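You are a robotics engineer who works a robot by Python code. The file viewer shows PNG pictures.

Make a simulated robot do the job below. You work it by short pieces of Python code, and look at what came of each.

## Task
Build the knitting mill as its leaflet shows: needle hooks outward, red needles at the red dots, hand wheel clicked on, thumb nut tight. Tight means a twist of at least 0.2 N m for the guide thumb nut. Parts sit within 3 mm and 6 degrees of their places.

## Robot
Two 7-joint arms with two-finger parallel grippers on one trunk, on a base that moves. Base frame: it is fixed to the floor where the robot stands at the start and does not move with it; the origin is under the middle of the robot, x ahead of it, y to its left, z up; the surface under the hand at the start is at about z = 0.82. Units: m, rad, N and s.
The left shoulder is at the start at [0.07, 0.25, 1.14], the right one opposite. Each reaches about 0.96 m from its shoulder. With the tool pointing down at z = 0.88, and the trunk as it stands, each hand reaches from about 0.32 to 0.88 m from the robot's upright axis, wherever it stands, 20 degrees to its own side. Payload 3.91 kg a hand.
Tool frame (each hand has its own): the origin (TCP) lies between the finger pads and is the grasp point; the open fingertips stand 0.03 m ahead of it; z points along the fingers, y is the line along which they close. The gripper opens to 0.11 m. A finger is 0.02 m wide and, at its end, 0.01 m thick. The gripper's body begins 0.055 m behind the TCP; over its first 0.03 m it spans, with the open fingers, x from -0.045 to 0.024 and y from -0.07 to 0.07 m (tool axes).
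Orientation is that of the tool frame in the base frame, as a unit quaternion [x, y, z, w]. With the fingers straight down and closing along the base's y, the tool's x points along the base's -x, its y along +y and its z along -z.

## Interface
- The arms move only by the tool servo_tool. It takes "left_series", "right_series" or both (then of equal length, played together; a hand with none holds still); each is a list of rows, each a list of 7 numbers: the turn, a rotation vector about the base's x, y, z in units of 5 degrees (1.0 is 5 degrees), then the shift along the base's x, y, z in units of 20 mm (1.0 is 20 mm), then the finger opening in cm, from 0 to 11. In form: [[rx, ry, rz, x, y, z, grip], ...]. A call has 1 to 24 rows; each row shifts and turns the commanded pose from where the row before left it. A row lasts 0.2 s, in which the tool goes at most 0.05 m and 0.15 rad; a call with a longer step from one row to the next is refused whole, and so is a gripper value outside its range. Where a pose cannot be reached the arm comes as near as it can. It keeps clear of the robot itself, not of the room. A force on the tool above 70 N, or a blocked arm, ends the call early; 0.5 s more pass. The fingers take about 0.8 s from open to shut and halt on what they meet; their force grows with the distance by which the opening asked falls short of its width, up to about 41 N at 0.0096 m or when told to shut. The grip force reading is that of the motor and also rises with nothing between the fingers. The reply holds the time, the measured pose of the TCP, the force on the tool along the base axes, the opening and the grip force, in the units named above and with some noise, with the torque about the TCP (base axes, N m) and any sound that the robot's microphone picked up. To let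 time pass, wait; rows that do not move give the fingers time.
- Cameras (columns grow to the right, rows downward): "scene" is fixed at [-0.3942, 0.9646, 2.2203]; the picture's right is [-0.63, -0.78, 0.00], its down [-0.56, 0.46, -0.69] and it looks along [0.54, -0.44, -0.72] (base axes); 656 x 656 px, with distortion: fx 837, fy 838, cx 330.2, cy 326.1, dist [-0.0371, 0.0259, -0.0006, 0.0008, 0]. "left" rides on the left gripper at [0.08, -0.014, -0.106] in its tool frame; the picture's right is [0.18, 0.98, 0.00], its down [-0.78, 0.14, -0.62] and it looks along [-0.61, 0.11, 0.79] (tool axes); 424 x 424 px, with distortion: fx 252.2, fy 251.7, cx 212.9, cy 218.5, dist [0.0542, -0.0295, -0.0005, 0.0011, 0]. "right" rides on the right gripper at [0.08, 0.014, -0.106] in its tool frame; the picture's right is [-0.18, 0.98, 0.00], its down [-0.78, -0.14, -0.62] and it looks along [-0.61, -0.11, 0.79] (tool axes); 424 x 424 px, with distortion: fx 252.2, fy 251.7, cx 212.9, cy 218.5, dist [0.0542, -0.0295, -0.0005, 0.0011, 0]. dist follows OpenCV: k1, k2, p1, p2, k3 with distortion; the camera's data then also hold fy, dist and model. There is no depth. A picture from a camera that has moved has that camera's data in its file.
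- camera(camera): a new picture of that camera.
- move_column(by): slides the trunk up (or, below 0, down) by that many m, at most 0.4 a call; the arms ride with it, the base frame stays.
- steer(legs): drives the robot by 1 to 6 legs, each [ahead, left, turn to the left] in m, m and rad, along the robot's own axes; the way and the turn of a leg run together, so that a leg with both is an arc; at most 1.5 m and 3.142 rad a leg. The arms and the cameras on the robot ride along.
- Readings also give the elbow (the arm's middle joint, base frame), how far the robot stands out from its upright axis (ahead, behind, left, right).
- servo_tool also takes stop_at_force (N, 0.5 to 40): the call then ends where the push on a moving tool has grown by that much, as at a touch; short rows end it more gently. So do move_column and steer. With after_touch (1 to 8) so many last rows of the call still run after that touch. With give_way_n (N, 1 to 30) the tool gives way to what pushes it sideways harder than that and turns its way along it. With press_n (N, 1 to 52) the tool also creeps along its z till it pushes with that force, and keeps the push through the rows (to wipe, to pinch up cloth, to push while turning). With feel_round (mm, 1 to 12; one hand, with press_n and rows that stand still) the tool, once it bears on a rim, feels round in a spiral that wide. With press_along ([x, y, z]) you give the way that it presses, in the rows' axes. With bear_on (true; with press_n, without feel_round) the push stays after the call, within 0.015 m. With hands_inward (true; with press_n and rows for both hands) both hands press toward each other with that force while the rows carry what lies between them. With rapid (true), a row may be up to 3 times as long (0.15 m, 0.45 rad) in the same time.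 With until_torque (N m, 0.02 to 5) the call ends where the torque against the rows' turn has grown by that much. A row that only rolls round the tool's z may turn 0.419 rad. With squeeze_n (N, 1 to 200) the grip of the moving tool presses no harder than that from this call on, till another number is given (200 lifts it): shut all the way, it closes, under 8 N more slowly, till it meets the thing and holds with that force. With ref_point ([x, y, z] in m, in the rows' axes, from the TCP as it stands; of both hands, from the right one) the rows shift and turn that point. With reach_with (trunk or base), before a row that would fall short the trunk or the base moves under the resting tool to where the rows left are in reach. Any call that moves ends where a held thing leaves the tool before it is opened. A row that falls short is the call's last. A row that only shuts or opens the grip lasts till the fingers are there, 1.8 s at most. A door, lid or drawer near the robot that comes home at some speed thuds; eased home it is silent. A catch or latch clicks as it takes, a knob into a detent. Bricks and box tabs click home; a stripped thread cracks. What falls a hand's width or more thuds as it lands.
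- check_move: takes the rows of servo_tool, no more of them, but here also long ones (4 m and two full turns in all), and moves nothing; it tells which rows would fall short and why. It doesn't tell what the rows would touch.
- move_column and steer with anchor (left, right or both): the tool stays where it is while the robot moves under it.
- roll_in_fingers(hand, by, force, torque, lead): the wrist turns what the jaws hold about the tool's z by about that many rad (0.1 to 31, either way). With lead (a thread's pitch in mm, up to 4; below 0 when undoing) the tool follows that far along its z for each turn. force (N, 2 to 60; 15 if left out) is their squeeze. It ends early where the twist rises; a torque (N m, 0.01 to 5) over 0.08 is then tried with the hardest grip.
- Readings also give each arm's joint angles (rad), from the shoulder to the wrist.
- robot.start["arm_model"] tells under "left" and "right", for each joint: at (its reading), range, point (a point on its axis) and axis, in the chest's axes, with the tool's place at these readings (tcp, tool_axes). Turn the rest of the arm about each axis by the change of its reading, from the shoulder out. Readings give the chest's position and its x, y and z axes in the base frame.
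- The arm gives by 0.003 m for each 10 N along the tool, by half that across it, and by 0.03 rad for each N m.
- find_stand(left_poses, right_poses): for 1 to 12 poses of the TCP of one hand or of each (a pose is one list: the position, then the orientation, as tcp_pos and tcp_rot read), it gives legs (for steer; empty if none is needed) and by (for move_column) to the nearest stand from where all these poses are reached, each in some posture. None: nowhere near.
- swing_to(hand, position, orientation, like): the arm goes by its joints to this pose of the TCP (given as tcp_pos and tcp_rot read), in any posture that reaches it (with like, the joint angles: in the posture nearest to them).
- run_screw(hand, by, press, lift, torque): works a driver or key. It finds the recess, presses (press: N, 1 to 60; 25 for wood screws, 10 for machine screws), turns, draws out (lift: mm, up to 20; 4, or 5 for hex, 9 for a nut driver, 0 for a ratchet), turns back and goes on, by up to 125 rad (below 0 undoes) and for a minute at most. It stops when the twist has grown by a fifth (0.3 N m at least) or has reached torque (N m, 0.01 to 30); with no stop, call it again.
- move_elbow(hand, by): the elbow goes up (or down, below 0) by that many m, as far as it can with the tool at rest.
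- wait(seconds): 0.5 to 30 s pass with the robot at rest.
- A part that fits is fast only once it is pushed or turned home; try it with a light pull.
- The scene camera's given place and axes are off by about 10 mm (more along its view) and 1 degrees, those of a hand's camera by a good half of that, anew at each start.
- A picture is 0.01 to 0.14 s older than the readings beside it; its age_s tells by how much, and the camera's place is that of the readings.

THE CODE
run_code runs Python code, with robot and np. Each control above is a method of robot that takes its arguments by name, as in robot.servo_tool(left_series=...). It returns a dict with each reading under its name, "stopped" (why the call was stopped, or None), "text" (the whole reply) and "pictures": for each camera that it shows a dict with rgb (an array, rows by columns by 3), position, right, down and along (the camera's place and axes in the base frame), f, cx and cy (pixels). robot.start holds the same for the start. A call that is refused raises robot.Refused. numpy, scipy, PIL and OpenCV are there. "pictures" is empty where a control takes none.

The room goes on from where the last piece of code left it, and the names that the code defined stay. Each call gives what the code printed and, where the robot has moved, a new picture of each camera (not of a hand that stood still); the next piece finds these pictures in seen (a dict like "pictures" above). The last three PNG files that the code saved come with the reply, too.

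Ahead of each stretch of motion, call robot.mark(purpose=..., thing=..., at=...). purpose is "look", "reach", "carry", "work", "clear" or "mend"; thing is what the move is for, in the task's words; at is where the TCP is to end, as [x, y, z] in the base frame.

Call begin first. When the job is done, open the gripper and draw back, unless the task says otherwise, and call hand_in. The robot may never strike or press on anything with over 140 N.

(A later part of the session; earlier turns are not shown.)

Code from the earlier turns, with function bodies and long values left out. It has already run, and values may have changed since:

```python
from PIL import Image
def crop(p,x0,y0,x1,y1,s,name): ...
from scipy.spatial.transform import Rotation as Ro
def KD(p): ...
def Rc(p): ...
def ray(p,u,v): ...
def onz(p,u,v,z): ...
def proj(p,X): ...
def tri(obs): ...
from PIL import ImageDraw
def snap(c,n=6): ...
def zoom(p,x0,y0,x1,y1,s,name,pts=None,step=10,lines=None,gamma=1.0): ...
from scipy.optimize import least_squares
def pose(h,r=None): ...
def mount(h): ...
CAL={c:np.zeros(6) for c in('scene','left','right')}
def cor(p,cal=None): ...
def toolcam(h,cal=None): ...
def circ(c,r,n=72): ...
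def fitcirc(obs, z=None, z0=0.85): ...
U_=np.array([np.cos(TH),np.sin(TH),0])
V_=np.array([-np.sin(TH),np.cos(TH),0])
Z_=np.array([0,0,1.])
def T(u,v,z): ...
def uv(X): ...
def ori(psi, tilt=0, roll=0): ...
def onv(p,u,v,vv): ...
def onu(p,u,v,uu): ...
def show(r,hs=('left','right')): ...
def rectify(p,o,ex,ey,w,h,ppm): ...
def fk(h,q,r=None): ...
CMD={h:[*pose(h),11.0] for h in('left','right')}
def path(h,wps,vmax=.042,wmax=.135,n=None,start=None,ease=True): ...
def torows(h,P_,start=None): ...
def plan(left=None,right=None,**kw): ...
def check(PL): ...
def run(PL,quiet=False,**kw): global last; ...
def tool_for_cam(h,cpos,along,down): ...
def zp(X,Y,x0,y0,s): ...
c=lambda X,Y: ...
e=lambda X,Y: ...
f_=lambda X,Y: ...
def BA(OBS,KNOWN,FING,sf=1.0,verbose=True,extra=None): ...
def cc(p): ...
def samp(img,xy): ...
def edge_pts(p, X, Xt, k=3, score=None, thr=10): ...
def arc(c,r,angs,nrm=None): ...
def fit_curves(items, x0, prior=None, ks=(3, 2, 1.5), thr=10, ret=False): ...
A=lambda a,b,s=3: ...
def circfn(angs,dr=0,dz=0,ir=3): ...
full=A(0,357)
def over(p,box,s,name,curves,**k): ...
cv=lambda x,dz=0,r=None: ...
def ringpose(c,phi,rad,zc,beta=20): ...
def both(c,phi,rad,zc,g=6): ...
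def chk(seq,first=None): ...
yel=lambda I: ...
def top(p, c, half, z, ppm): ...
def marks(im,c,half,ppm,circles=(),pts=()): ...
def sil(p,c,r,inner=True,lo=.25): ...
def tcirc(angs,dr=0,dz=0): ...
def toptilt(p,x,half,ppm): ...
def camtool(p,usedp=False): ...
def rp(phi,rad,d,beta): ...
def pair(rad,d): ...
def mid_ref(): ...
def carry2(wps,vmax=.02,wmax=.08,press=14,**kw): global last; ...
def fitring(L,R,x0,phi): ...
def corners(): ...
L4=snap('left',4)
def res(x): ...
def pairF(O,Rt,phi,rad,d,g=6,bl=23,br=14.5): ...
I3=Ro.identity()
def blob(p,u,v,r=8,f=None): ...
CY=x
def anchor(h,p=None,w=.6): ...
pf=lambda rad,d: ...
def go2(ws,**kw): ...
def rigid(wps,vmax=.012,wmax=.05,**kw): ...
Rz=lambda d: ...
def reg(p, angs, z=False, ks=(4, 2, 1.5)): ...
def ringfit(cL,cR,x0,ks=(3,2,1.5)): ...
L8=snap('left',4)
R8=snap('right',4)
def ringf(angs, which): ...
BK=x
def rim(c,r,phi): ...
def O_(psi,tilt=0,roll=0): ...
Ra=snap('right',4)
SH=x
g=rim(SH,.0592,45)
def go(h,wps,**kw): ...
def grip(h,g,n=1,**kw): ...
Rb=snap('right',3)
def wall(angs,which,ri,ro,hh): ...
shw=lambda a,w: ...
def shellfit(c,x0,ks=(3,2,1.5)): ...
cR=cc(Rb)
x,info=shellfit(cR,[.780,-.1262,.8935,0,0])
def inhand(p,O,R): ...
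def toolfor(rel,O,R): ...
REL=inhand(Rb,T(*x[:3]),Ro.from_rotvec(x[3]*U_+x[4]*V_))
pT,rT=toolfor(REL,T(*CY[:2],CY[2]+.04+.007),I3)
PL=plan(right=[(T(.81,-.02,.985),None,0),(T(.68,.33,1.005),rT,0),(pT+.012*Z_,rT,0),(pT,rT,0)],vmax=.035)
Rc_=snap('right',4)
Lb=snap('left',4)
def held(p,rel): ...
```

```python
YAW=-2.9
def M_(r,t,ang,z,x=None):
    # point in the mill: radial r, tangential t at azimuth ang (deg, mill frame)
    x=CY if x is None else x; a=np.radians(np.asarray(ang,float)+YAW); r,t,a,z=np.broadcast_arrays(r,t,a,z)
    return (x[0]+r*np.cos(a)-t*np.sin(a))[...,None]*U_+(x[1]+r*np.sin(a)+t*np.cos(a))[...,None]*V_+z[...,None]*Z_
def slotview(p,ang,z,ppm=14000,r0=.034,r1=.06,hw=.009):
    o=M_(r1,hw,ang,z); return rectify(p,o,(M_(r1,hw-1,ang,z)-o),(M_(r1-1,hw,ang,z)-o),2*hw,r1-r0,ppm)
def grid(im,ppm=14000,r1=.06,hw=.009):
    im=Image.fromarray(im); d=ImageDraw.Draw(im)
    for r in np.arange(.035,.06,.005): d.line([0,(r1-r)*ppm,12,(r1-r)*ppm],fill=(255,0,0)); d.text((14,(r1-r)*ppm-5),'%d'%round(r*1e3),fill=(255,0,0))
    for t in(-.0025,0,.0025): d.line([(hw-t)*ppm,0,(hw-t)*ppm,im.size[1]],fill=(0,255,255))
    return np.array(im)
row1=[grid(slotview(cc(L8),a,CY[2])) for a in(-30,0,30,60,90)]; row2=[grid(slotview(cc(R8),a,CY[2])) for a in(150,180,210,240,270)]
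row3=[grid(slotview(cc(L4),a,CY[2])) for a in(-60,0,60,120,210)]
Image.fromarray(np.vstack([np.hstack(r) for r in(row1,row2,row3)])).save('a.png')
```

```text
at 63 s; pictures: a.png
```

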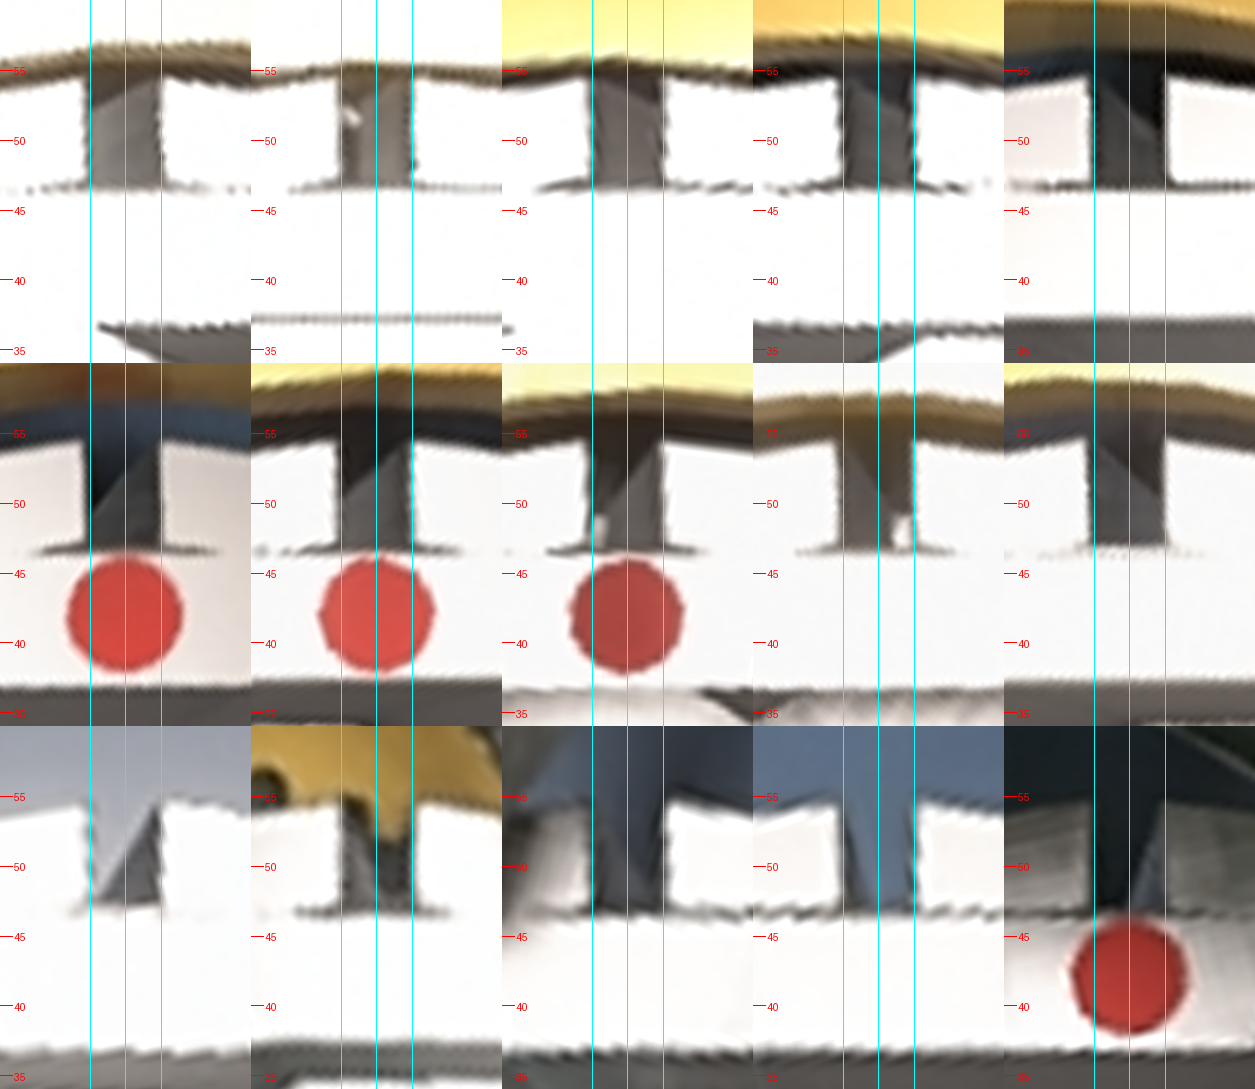

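```python
def mill_model(slots,outer=True,inner=True,dots=True,sides=True):
    X=[];Xt=[]; z=CY[2]; e=1e-5
    def seg(r0,t0,r1,t1,a,n):
        s=np.linspace(0,1,n); X.append(M_(r0+(r1-r0)*s,t0+(t1-t0)*s,a,z)); Xt.append(M_(r0+(r1-r0)*(s+.01),t0+(t1-t0)*(s+.01),a,z))
    for a in slots:
        if sides:
            for sg in(1,-1): seg(.0488,sg*.0027,.0528,sg*.0027,a,3)
        if inner: seg(.0369,-.007,.0369,.007,a,6)
        if outer:
            an=a+np.array([-13,-10,-7,7,10,13.]); X.append(M_(.0543,0,an,z)); Xt.append(M_(.0543,0,an+.01,z))
        if dots and a%360 in(150,180,210):
            b=np.radians(np.r_[np.arange(45,140,22),np.arange(225,320,22),180]); X.append(M_(.042+.004*np.cos(b),.004*np.sin(b),a,z+.0002)); Xt.append(M_(.042+.004*np.cos(b+.01),.004*np.sin(b+.01),a,z+.0002))
    return np.vstack(X),np.vstack(Xt)
def register(p,X,Xt,pts=(),ks=(3,2,1.2),mask=None,sig=(.003,.0013),d0=None):
    h=p['cam']; C=lambda d:cor(p,{h:CAL[h]+d}); d=np.zeros(6) if d0 is None else d0.copy()
    for k in ks:
        m,n,ok=edge_pts(C(d),X,Xt,k,None,12)
        if mask is not None: ok&=mask(m)
        def res(d):
            c=C(d); o=[((proj(c,X)-m)*n).sum(1)[ok]]+[(proj(c,Y)[0]-[u,v])*1.5 for Y,u,v in pts]
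            return np.r_[np.concatenate(o),d[:3]/sig[0]*.5,d[3:]/sig[1]*.5]
        d=least_squares(res,d,x_scale=.001,loss='cauchy',f_scale=.5).x
    p['dp']=d; r=((proj(C(d),X)-m)*n).sum(1)[ok]
    return 'reg n=%d/%d med %.2f'%(ok.sum(),len(ok),np.median(np.abs(r))),np.round(Rc(p)@d[3:]*1e3,1),np.round(np.degrees(d[:3]),2)
STUD=M_(.0914,0,90,.9502); AXLE=M_(.103,0,-90,.8941); PIN=M_(.1056,0,90,.9319)
X,Xt=mill_model([180,210,240,270]); X2,Xt2=mill_model([150],outer=False,sides=False)
print(register(Rc_,np.vstack([X,X2]),np.vstack([Xt,Xt2]),pts=[(STUD,*zp(829,41,0,30,3.8))]))
cR=cc(Rc_); xh=held(Rc_,REL); x,info=shellfit(cR,xh,ks=(1.5,1.2)); print(xh,x,info,(x[:2]-CY[:2])*1e3,(x[2]-.04-CY[2])*1e3)
zoom(Rc_,0,30,280,280,3.8,'a.png',step=20,lines=[proj(cR,shw(full,w)(x,0)) for w in('bi','bo')],pts=list(proj(cR,X))+list(proj(cR,[STUD,PIN])))
```

```text
('reg n=111/111 med 0.11', array([ 0.6, -1.8,  0.7]), array([ 0.06, -0.21,  0.01]))
[ 0.5881  0.3747  0.9655 -0.0035  0.0015] [ 0.5882  0.3746  0.9651 -0.0049 -0.0006] [(43, 0.27), (45, 0.13), (20, 0.07), (16, 0.1)] [-2.1646 -1.6582] 5.872516480205259
at 63 s; pictures: a.png
```

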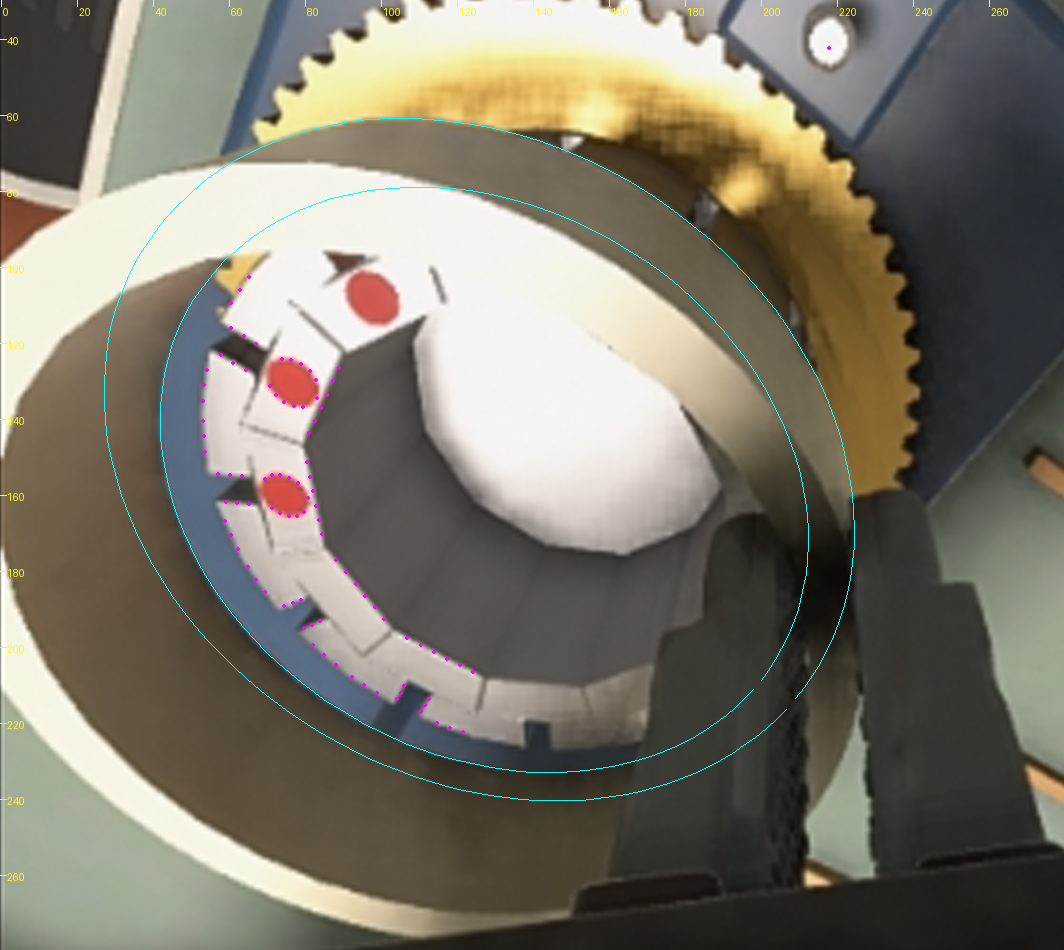

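```python
def nudge(h,du=0,dv=0,dz=0,rot=None,**kw):
    kw.setdefault('vmax',.004); kw.setdefault('ease',False)
    return go(h,[(CMD[h][0]+T(du,dv,dz),None if rot is None else rot*CMD[h][1],None)],**kw)
nudge('right',.0021,.0016,-.0035)
Rc_=snap('right',4)
XS=(np.vstack([X,X2]),np.vstack([Xt,Xt2]))
print(register(Rc_,*XS))
cR=cc(Rc_); xh=held(Rc_,REL); x,info=shellfit(cR,xh,ks=(1.5,1.2)); print(xh,x,info,(x[:2]-CY[:2])*1e3,(x[2]-.04-CY[2])*1e3)
zoom(Rc_,0,30,280,280,3.8,'a.png',step=20,lines=[proj(cR,shw(full,w)(x,0)) for w in('bi','bo')],pts=list(proj(cR,X))+list(proj(cR,[STUD,PIN])))
```

```text
stopped None t 63.5
right uv [0.6329 0.4195 0.983 ] psi -36.8 z [-0.0013  0.0025 -1.    ] open 0.0084 gf 41.3 F [-0.7, -0.8, -1.2] M [0.08, -0.05, -0.01]
   q [1.52, 0.052, -1.428, 1.529, -1.63, 1.703, -0.887] elbow [0.5713 0.0542 1.1244]
["right joints allow a turn about the tool's z of: [3.84, -2.094]"]
   err mm [-1.0658 -0.0717  1.5003] deg [ 0.0076 -0.1079  0.0157]
('reg n=111/111 med 0.12', array([0.5, 0.3, 0.2]), array([ 0.08, -0.38,  0.02]))
[ 0.5901  0.3772  0.9636 -0.0028  0.0022] [ 0.5901  0.377   0.9632 -0.0045  0.0006] [(41, 0.21), (45, 0.13), (21, 0.06), (17, 0.11)] [-0.231   0.7892] 3.9084512043865427
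at 63 s; pictures: scene, a.png
```

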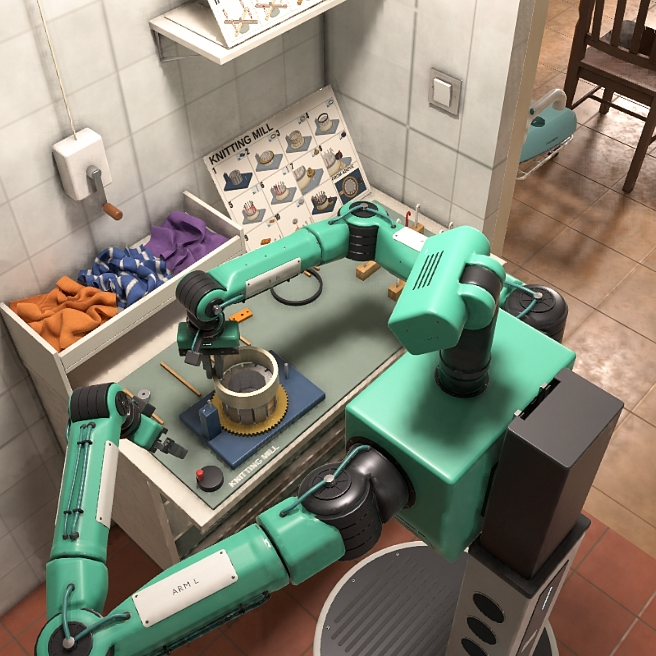

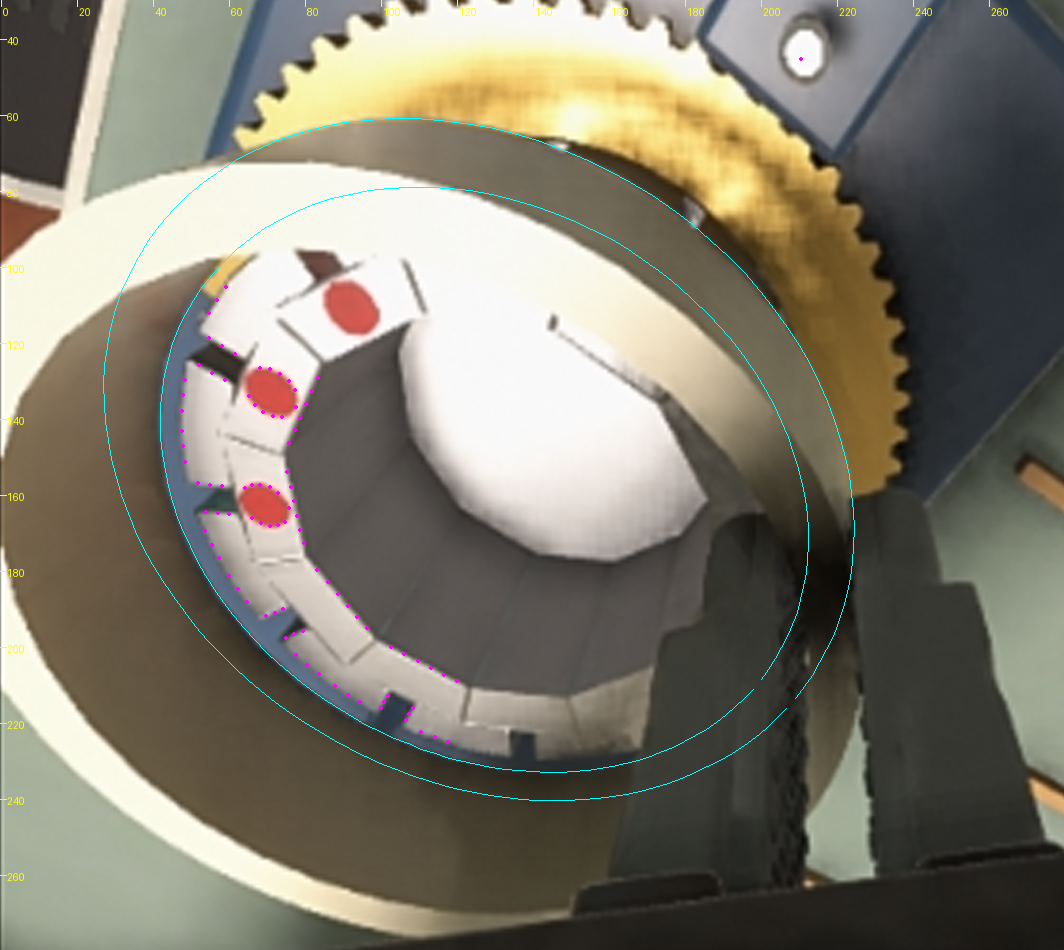

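```python
p0=CMD['right'][0]
go('right',[(p0+T(.0002,-.0006,-.002),None,0),(p0+T(.0002,-.0006,-.0325),None,0)],vmax=.004,ease=False,stop_at_force=4)
```

```text
stopped stopped in row 9 (right hand): the force on the tool changed by as much as was asked; the commanded pose now lies on the row's line, as far along as the tool got t 65.9
right uv [0.6335 0.4186 0.9535] psi -36.8 z [-0.0013  0.0025 -1.    ] open 0.0084 gf 41.2 F [-2.6, -2.4, -2.0] M [0.06, 0.0, -0.01]
   q [1.485, 0.056, -1.459, 1.527, -1.663, 1.669, -0.892] elbow [0.5699 0.0575 1.1105]
["right joints allow a turn about the tool's z of: [4.014, -2.094]", "stopped in row 9 (right hand): the force on the tool changed by as much as was asked; the commanded pose now lies on the row's line, as far along as the tool got"]
   err mm [0. 0. 0.] deg [0. 0. 0.]
at 66 s; pictures: scene, right
```

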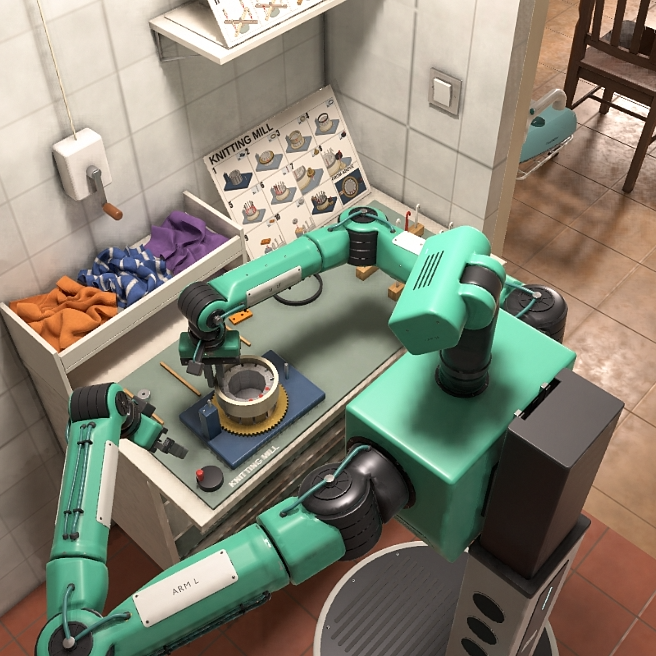

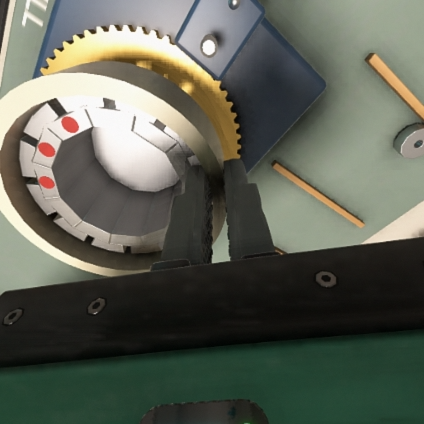

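```python
nudge('right',-.0007,-.0006,-.0035,vmax=.002)
robot.mark(purpose='clear',thing='cam shell',at=list(CMD['right'][0]+.03*Z_))
p0,r0,_=CMD['right']
run({'right':[(p0,r0,g) for g in(.6,.85,1.0,1.2,1.6)]})
Rd=snap('right',3);Lb=snap('left',4);Sb=snap('scene',4)
zoom(Lb,110,140,250,280,7,'b.png'); zoom(Sb,190,340,310,460,8,'a.png')
```

```text
stopped None t 67.1
right uv [0.6324 0.4176 0.9514] psi -36.8 z [-0.0013  0.0025 -1.    ] open 0.0084 gf 41.5 F [-0.9, 0.0, -1.5] M [0.07, -0.01, -0.04]
   q [1.48, 0.059, -1.463, 1.531, -1.665, 1.665, -0.89] elbow [0.5668 0.0498 1.1075]
["right joints allow a turn about the tool's z of: [4.014, -2.094]"]
   err mm [-0.3638 -0.4575  1.4   ] deg [-0. -0.  0.]
stopped None t 68.7
right uv [0.6323 0.4173 0.9515] psi -36.7 z [-0.0038  0.0013 -1.    ] open 0.0163 gf 0.1 F [-0.12, 0.23, -0.24] M [0.02, -0.02, 0.04]
   q [1.48, 0.059, -1.463, 1.531, -1.663, 1.665, -0.895] elbow [0.5668 0.0498 1.1075]
["right joints allow a turn about the tool's z of: [4.014, -2.094]"]
   err mm [-0.5061 -0.7399  1.5   ] deg [-0.0724  0.1448  0.109 ]
at 69 s; pictures: scene, right, b.png, a.png
```

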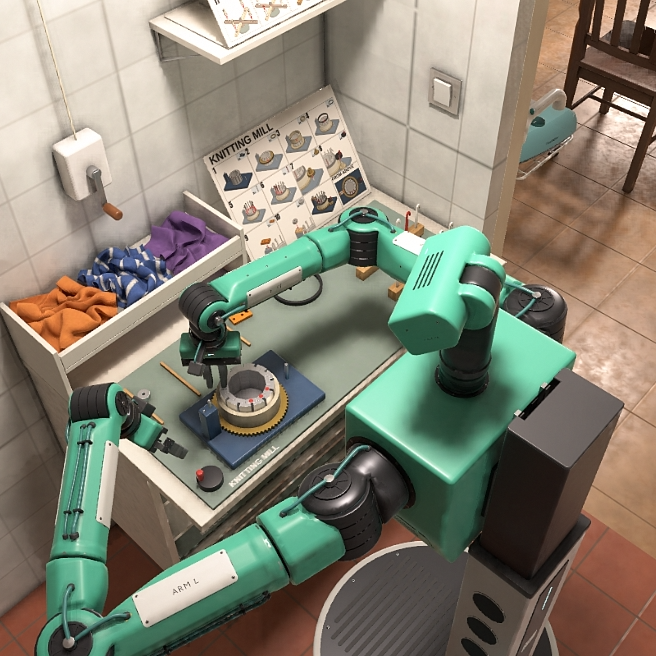

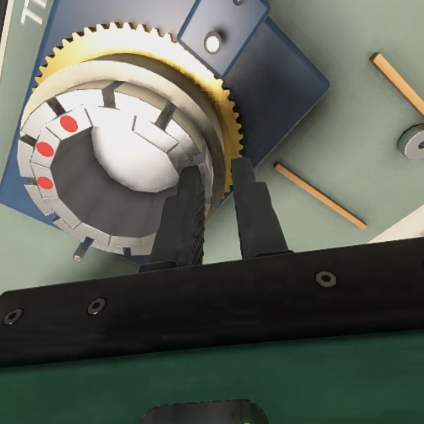

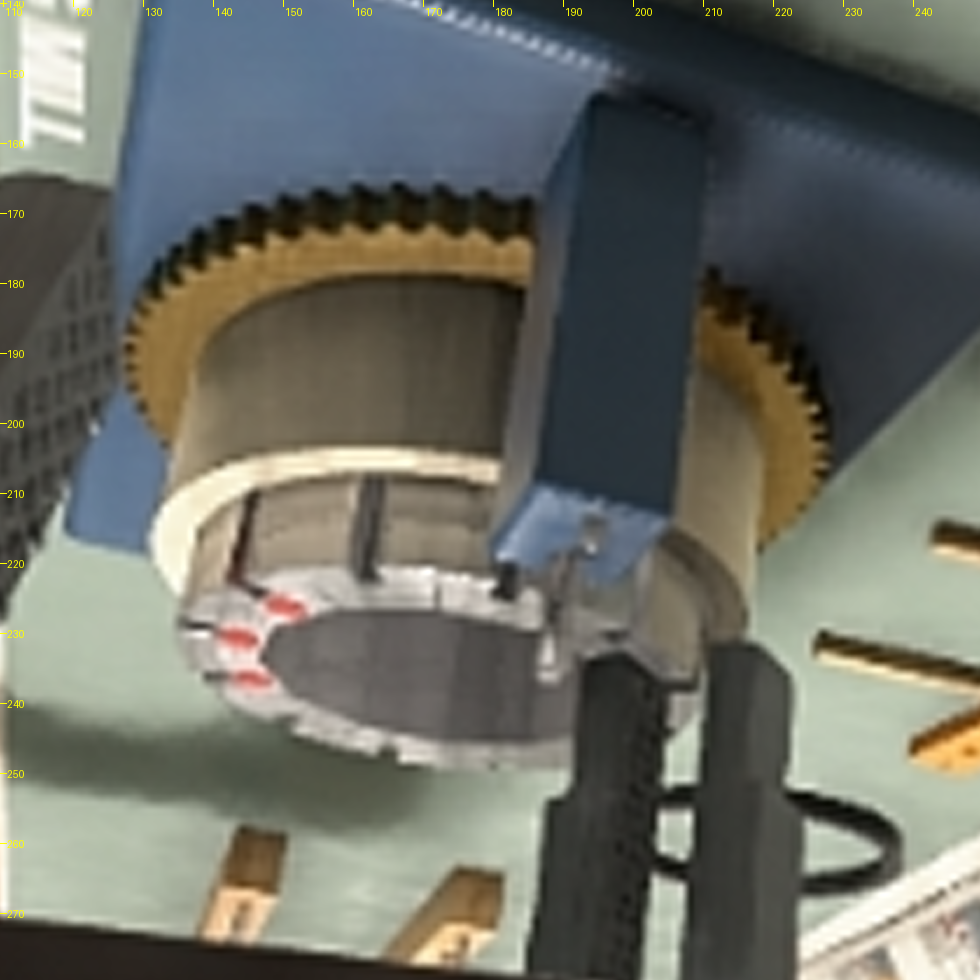

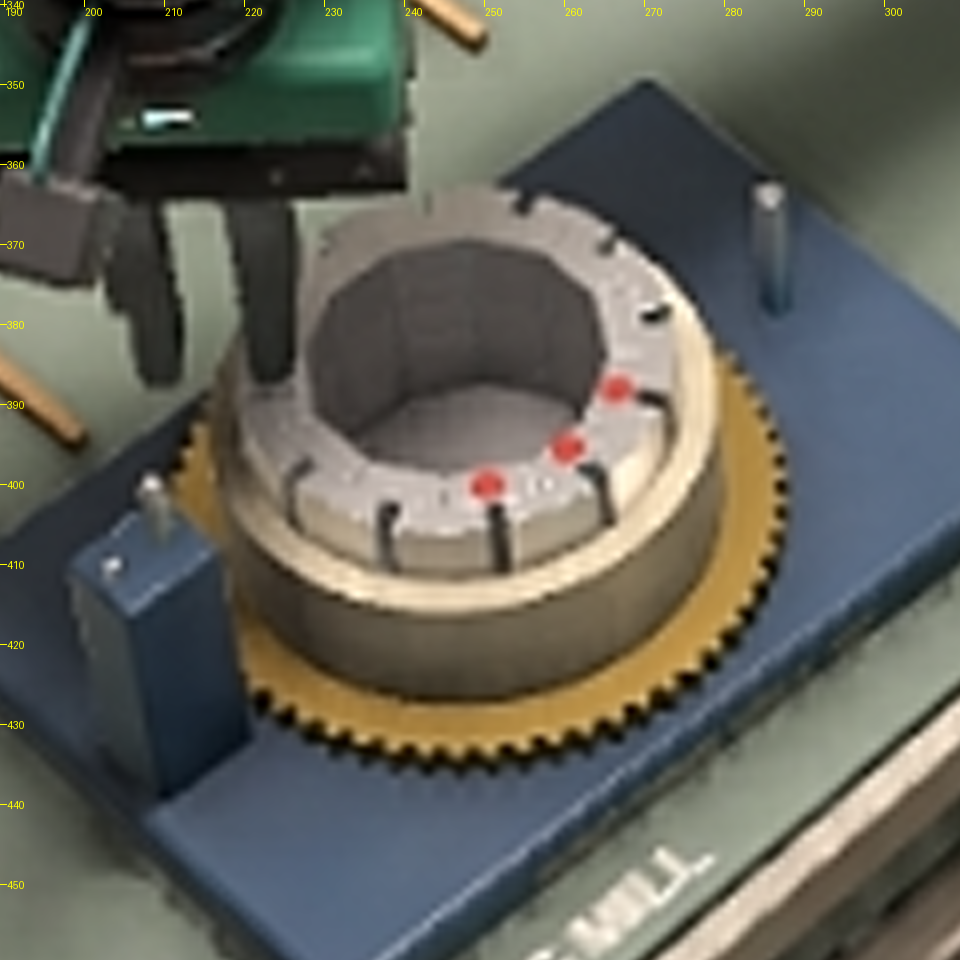

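```python
anchor('right')
g=rim(BK,.0587,80); p0=CMD['right'][0]
robot.mark(purpose='reach',thing='black retaining ring',at=list(T(*g,.864)))
PL=plan(right=[(p0+T(.005,-.005,.03),None,2),(T(.72,.24,.975),O_(-25),2.6),(T(*g,.91),O_(-10),2.6),(T(*g,.878),None,2.6)]); print(len(PL['right']))
run(PL)
Re=snap('right',4); cR=cc(Re)
its=[(cR,ringf(A(110,240),'ti')),(cR,ringf(A(110,240),'bo')),(cR,ringf(A(-80,20),'bi')),(cR,ringf(A(-80,20),'to')),(cR,ringf(A(130,220),'to'))]
x,info=fit_curves(its,BK,prior=[.01,.01,.01,.0003,.001],ks=(4,2,1.5)); print(x,info)
over(cR,(0,30,280,280),3.8,'a.png',[ringf(full,w)(x,0) for w in('ti','to','bi','bo')],step=20,gamma=.7)
print(uv(camtool(Re)[0]),uv(pose('right')[0]))
```

```text
12
stopped None t 71.5
right uv [0.7876 0.1093 0.8768] psi -1.6 z [ 0.0019 -0.004  -1.    ] open 0.0256 gf 0.1 F [0.3, 0.8, 0.3] M [-0.01, 0.01, 0.0]
   q [1.396, 0.569, -1.48, 1.377, -1.719, 1.536, -2.164] elbow [ 0.5097 -0.142   1.0843]
["right joints allow a turn about the tool's z of: [5.236, -0.698]"]
   err mm [ 0.959  -0.5613 -1.2   ] deg [-0.2308 -0.1112  0.0958]
[0.7761 0.0517 0.8388 0.056  0.0625] [(41, 0.16), (28, 0.2), (18, 0.08), (21, 0.09), (27, 0.12)]
[0.7877 0.1092 0.8779] [0.7876 0.1093 0.8768]
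at 72 s; pictures: scene, right, a.png
```

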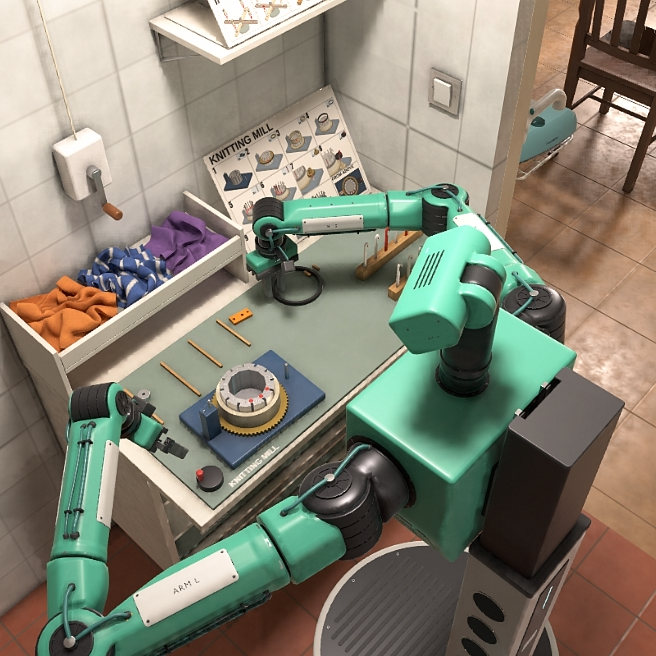

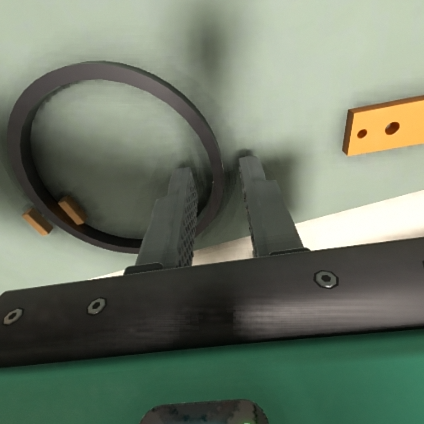

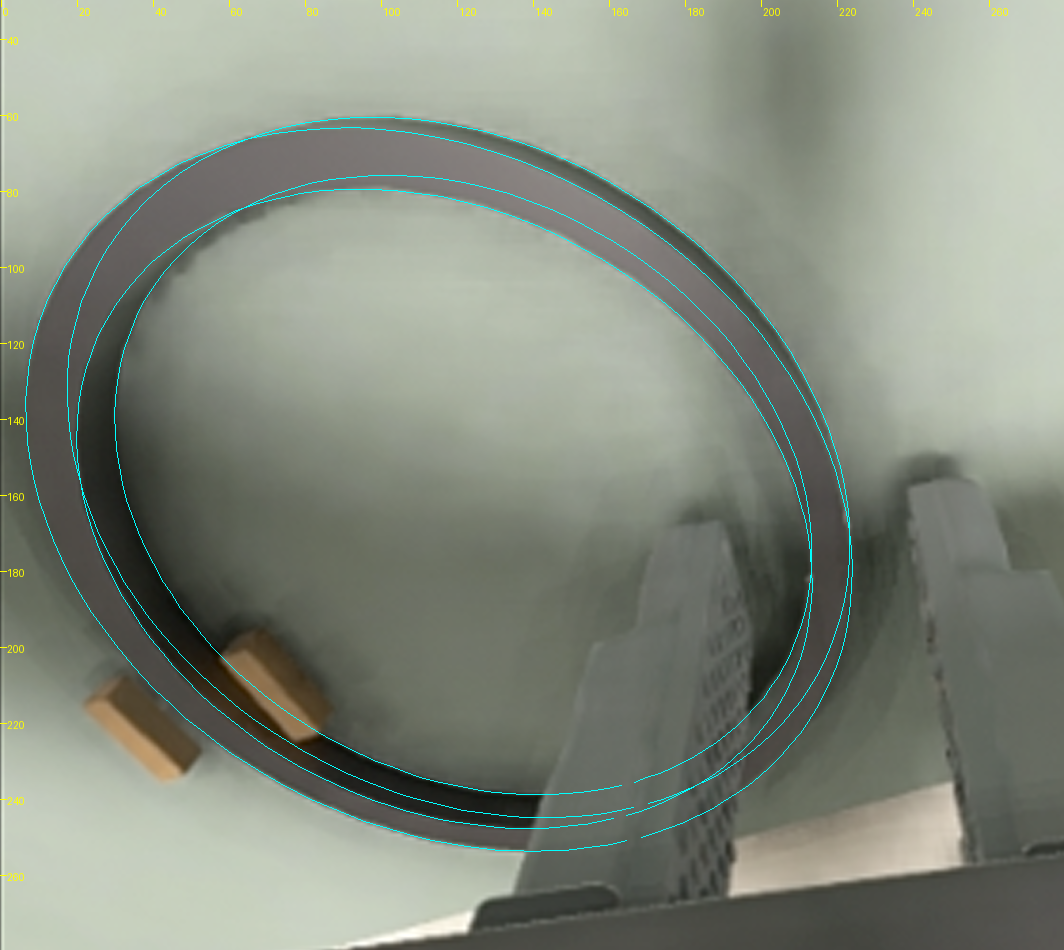

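```python
BK=x; anchor('right',Re,.8)
g=rim(BK,.0589,80)
go('right',[(T(*g,.8635),O_(-10),1.8)],vmax=.008,quiet=True)
grip('right',0,n=2)
robot.mark(purpose='carry',thing='black retaining ring',at=list(T(*rim(CY,.0589,45),.95)))
go('right',[(CMD['right'][0]+.025*Z_,None,0)],vmax=.012)
Rf=snap('right',4); cR=cc(Rf)
bkw=lambda a,w:wall(a,w,.056,.0625,.010)
def bkfit(c,x0,psi,ks=(3,2,1.5)):
    o=psi+10
    its=[(c,bkw(A(120,230)+o,'ti')),(c,bkw(A(120,200)+o,'bo')),(c,bkw(A(-110,-10)+o,'bi')),(c,bkw(A(-120,-10)+o,'to')),(c,bkw(A(130,220)+o,'to'))]
    return fit_curves(its,x0,ks=ks,prior=[.01,.01,.01,.05,.05])
x,info=bkfit(cR,[*BK[:2],BK[2]+.025,0,0],-10); print(x,info,np.degrees(x[3:]))
over(cR,(0,30,280,280),3.8,'a.png',[bkw(full,w)(x,0) for w in('ti','to','bi','bo')],step=20,gamma=.7)
REL=inhand(Rf,T(*x[:3]),Ro.from_rotvec(x[3]*U_+x[4]*V_)); print(REL[0])
```

```text
stopped None t 73.8
right uv [0.7857 0.1102 0.8636] psi -1.5 z [ 0.0001  0.004  -1.    ] open 0.0037 gf 40.9 F [-0.45, 0.32, 0.1] M [0.02, -0.01, 0.02]
   q [1.377, 0.569, -1.485, 1.377, -1.726, 1.515, -2.164] elbow [ 0.5109 -0.1432  1.0767]
["right joints allow a turn about the tool's z of: [5.236, -0.698]"]
   err mm [-0.623   0.5695  0.1   ] deg [ 0.2291 -0.0034  0.2104]
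stopped None t 75.1
right uv [0.7861 0.1123 0.8875] psi -1.5 z [-0.0019  0.004  -1.    ] open 0.0037 gf 40.9 F [0.1, 1.3, -0.6] M [-0.03, 0.0, 0.0]
   q [1.408, 0.576, -1.471, 1.393, -1.705, 1.552, -2.157] elbow [ 0.5104 -0.1439  1.0899]
["right joints allow a turn about the tool's z of: [5.236, -0.698]"]
   err mm [-0.2209  2.6331 -1.    ] deg [0.2308 0.1112 0.2104]
[ 0.7782  0.0539  0.8624 -0.0014 -0.005 ] [(29, 0.14), (19, 0.18), (28, 0.13), (36, 0.13), (22, 0.11)] [-0.0791 -0.2866]
[-0.0025 -0.0588  0.0253]
at 75 s; pictures: scene, right, a.png
```

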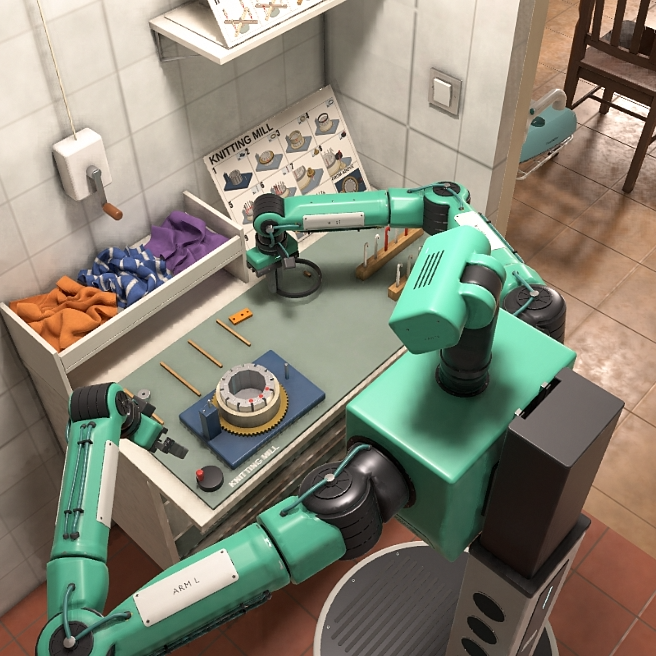

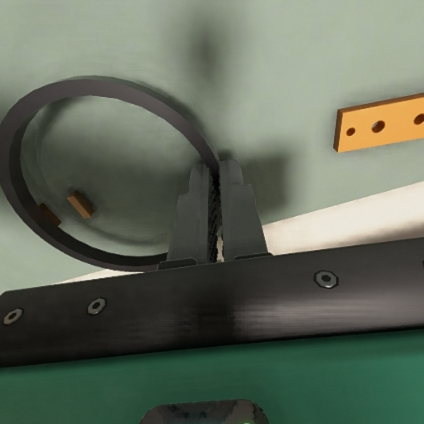

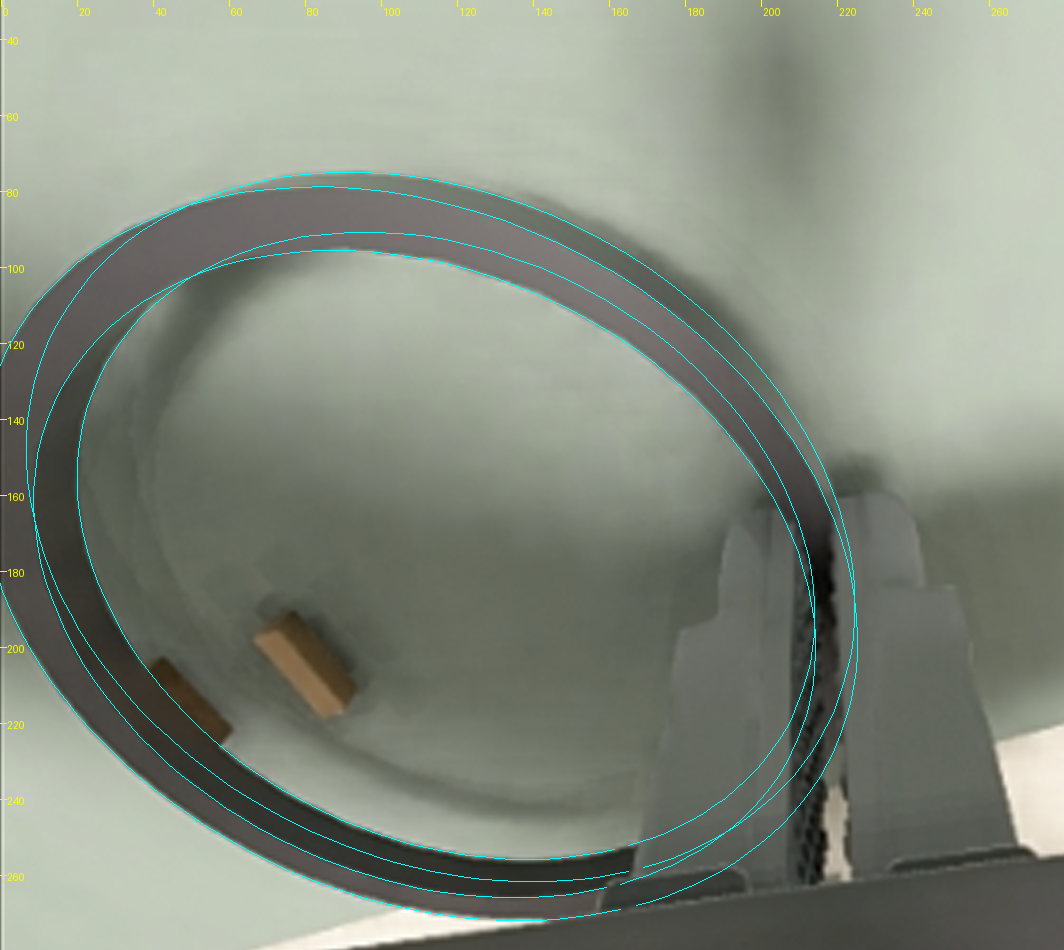

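```python
anchor('right',Rf,.6)
pT,rT=toolfor(REL,T(*CY[:2],CY[2]+.010+.004),Rz(-35)); print(uv(pT))
PL=plan(right=[(T(.76,.17,.955),None,0),(T(.66,.37,.98),rT,0),(pT+.01*Z_,rT,0),(pT,rT,0)],vmax=.033); print(len(PL['right']))
run(PL)
Rg=snap('right',4)
Xa=mill_model([180,210,240,270]); 
print(register(Rg,*XS))
cR=cc(Rg); xh=held(Rg,REL); x,info=bkfit(cR,xh,-45,ks=(1.5,1.2)); print(xh,x,info,(xh[:2]-CY[:2])*1e3,(x[:2]-CY[:2])*1e3,(x[2]-.01-CY[2])*1e3)
zoom(Rg,0,30,280,280,3.8,'a.png',step=20,lines=[proj(cR,bkw(full,w)(xh,0)) for w in('bi','bo')],pts=list(proj(cR,X))+list(proj(cR,[STUD,PIN])))
```

```text
[0.6301 0.4195 0.9587]
14
stopped None t 78.2
right uv [0.6302 0.4179 0.959 ] psi -36.7 z [-0.0089  0.0114 -0.9999] open 0.0038 gf 40.1 F [0.1, 0.7, -0.6] M [0.03, -0.02, -0.01]
   q [1.489, 0.063, -1.45, 1.545, -1.655, 1.669, -0.887] elbow [0.5706 0.0468 1.1117]
["right joints allow a turn about the tool's z of: [3.84, -2.094]"]
   err mm [ 0.11   -1.5923  0.278 ] deg [ 0.4236  0.4562 -0.0662]
('reg n=111/111 med 0.11', array([-0.2, -0.2, -0.6]), array([ 0.25, -0.36,  0.07]))
[0.5896 0.3745 0.9336 0.0076 0.0084] [0.5895 0.3744 0.9333 0.0068 0.0066] [(30, 0.2), (16, 0.17), (34, 0.07), (36, 0.14), (22, 0.14)] [-0.7615 -1.6971] [-0.8374 -1.8149] 4.105729178745854
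at 78 s; pictures: scene, right, a.png
```

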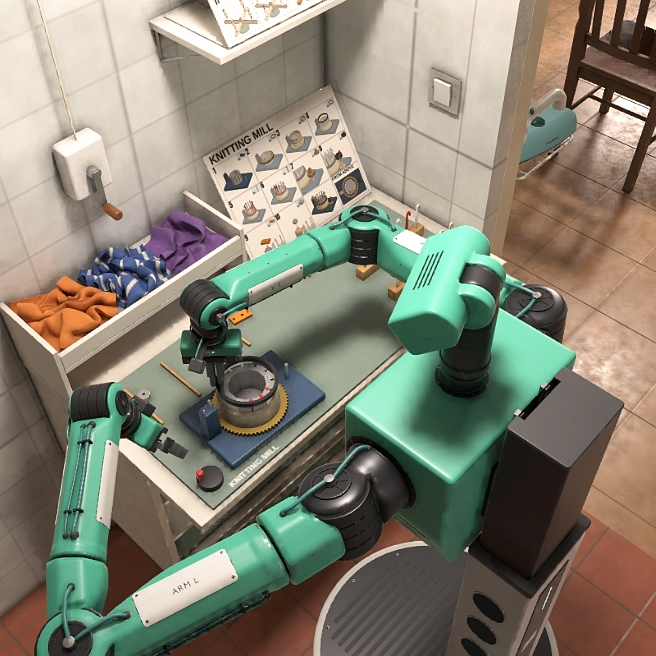

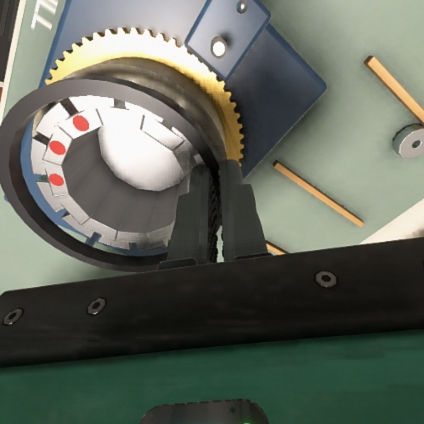

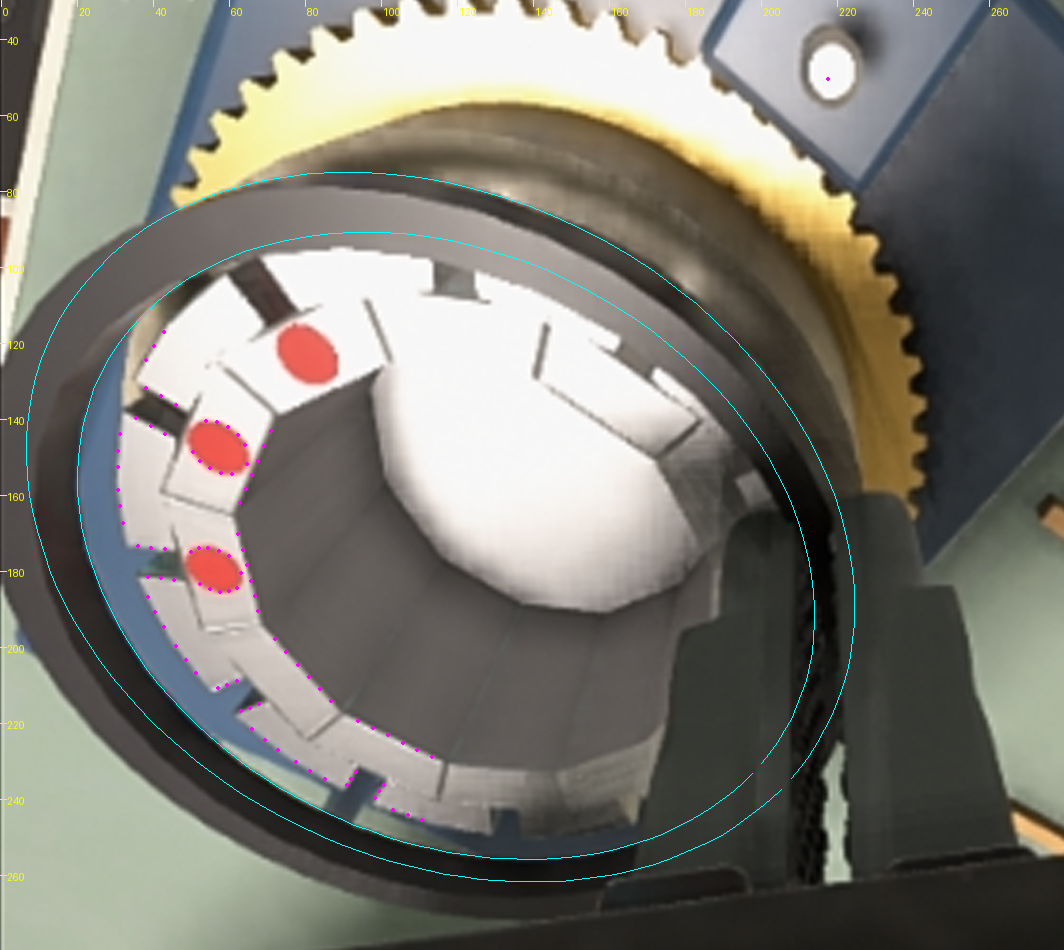

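```python
p0=CMD['right'][0]
go('right',[(p0+T(.0008,.0016,-.002),None,0),(p0+T(.0008,.0016,-.0098),None,0)],vmax=.002,ease=False,stop_at_force=3)
Rg=snap('right',4); print(register(Rg,*XS))
cR=cc(Rg); xh=held(Rg,REL); x,info=bkfit(cR,xh,-45,ks=(1.5,1.2)); print(xh,x,info,(xh[:2]-CY[:2])*1e3,(x[:2]-CY[:2])*1e3,(x[2]-.01-CY[2])*1e3)
zoom(Rg,0,30,280,280,3.8,'a.png',step=20)
```

```text
stopped None t 79.7
right uv [0.6306 0.4191 0.951 ] psi -36.7 z [-0.0089  0.0114 -0.9999] open 0.0038 gf 40.9 F [0.1, 0.0, -0.2] M [0.02, -0.03, -0.01]
   q [1.477, 0.063, -1.463, 1.541, -1.667, 1.656, -0.888] elbow [0.5691 0.05   1.1054]
["right joints allow a turn about the tool's z of: [4.014, -2.094]"]
   err mm [-0.3188 -2.0337  2.078 ] deg [ 0.4236  0.4562 -0.0662]
('reg n=111/111 med 0.15', array([ 0.2, -0.4, -0. ]), array([ 0.06, -0.1 ,  0.08]))
[0.5897 0.375  0.9235 0.0068 0.004 ] [0.5897 0.3749 0.9231 0.0049 0.0059] [(29, 0.18), (18, 0.11), (13, 0.39), (35, 0.12), (24, 0.11)] [-0.6478 -1.2208] [-0.6435 -1.3581] -6.112857852074272
at 80 s; pictures: scene, right, a.png
```

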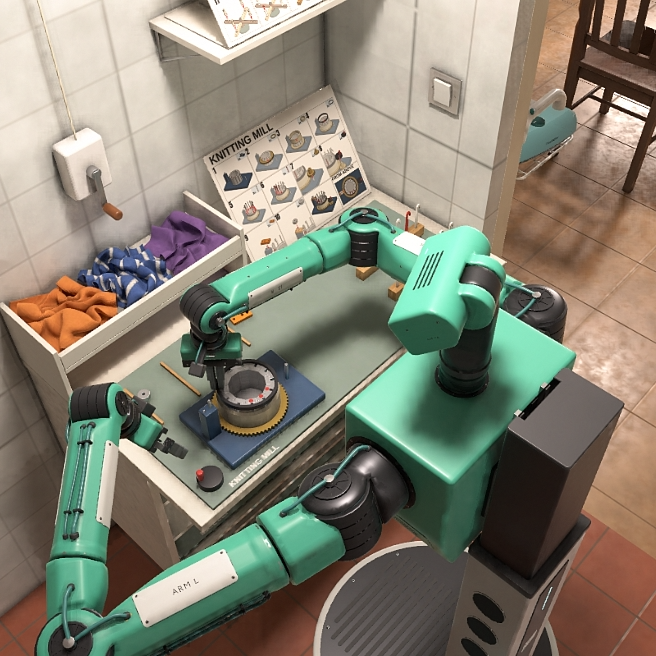

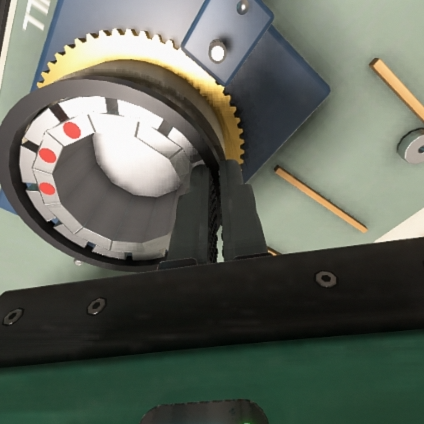

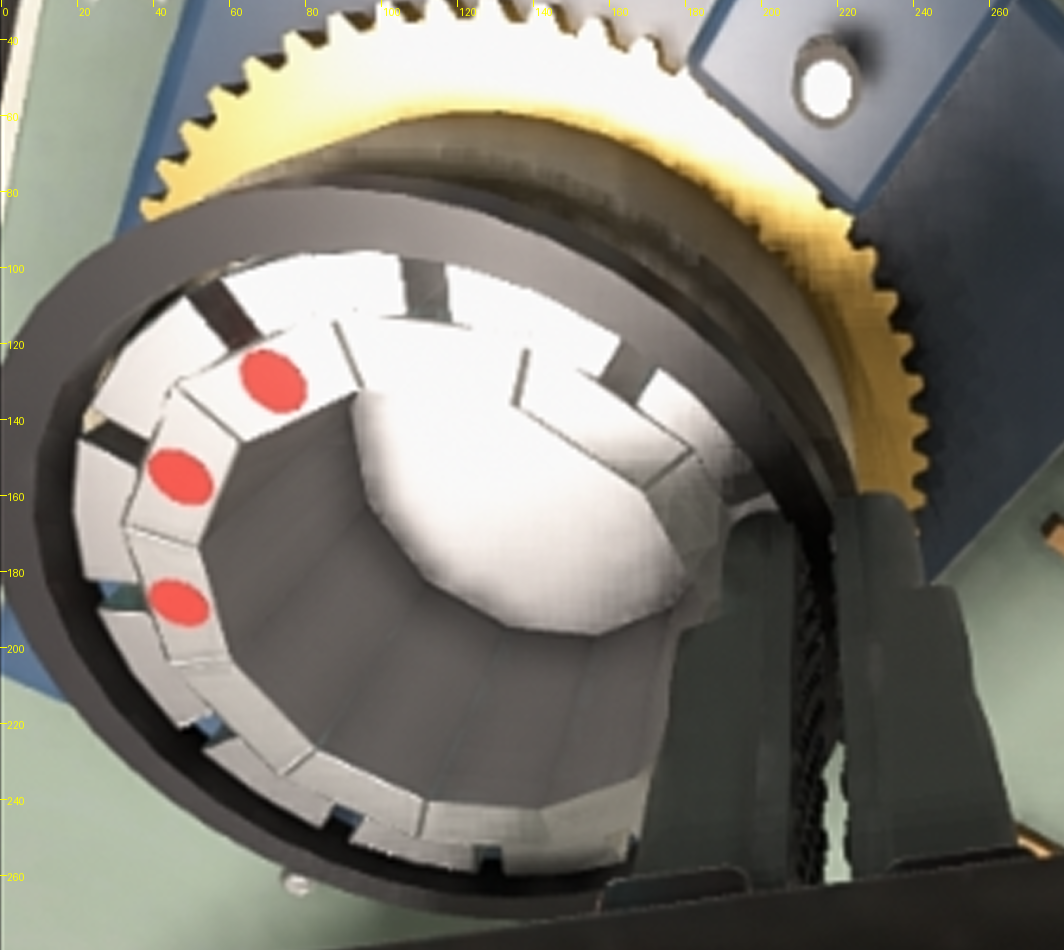

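```python
robot.mark(purpose='clear',thing='black retaining ring',at=list(CMD['right'][0]+.03*Z_))
p0,r0,_=CMD['right']
run({'right':[(p0,r0,1.5),(p0+.002*Z_,r0,1.6)]})
Rh=snap('right',4);Lb=snap('left',4);Sb=snap('scene',6)
zoom(Lb,110,140,250,280,7,'b.png'); zoom(Sb,190,340,310,460,8,'a.png'); zoom(Sb,345,195,465,310,8,'c.png')
```

```text
stopped None t 81.2
right uv [0.6301 0.418  0.9514] psi -36.7 z [-0.0032  0.0032 -1.    ] open 0.0157 gf 0.0 F [-0.6, -0.6, 0.2] M [-0.03, 0.03, -0.03]
   q [1.48, 0.059, -1.464, 1.538, -1.665, 1.663, -0.888] elbow [0.5696 0.0507 1.1115]
["right joints allow a turn about the tool's z of: [4.014, -2.094]"]
   err mm [-0.7745 -3.0789  0.478 ] deg [-0.0469  0.1292 -0.0667]
at 81 s; pictures: scene, right, b.png, a.png, c.png
```

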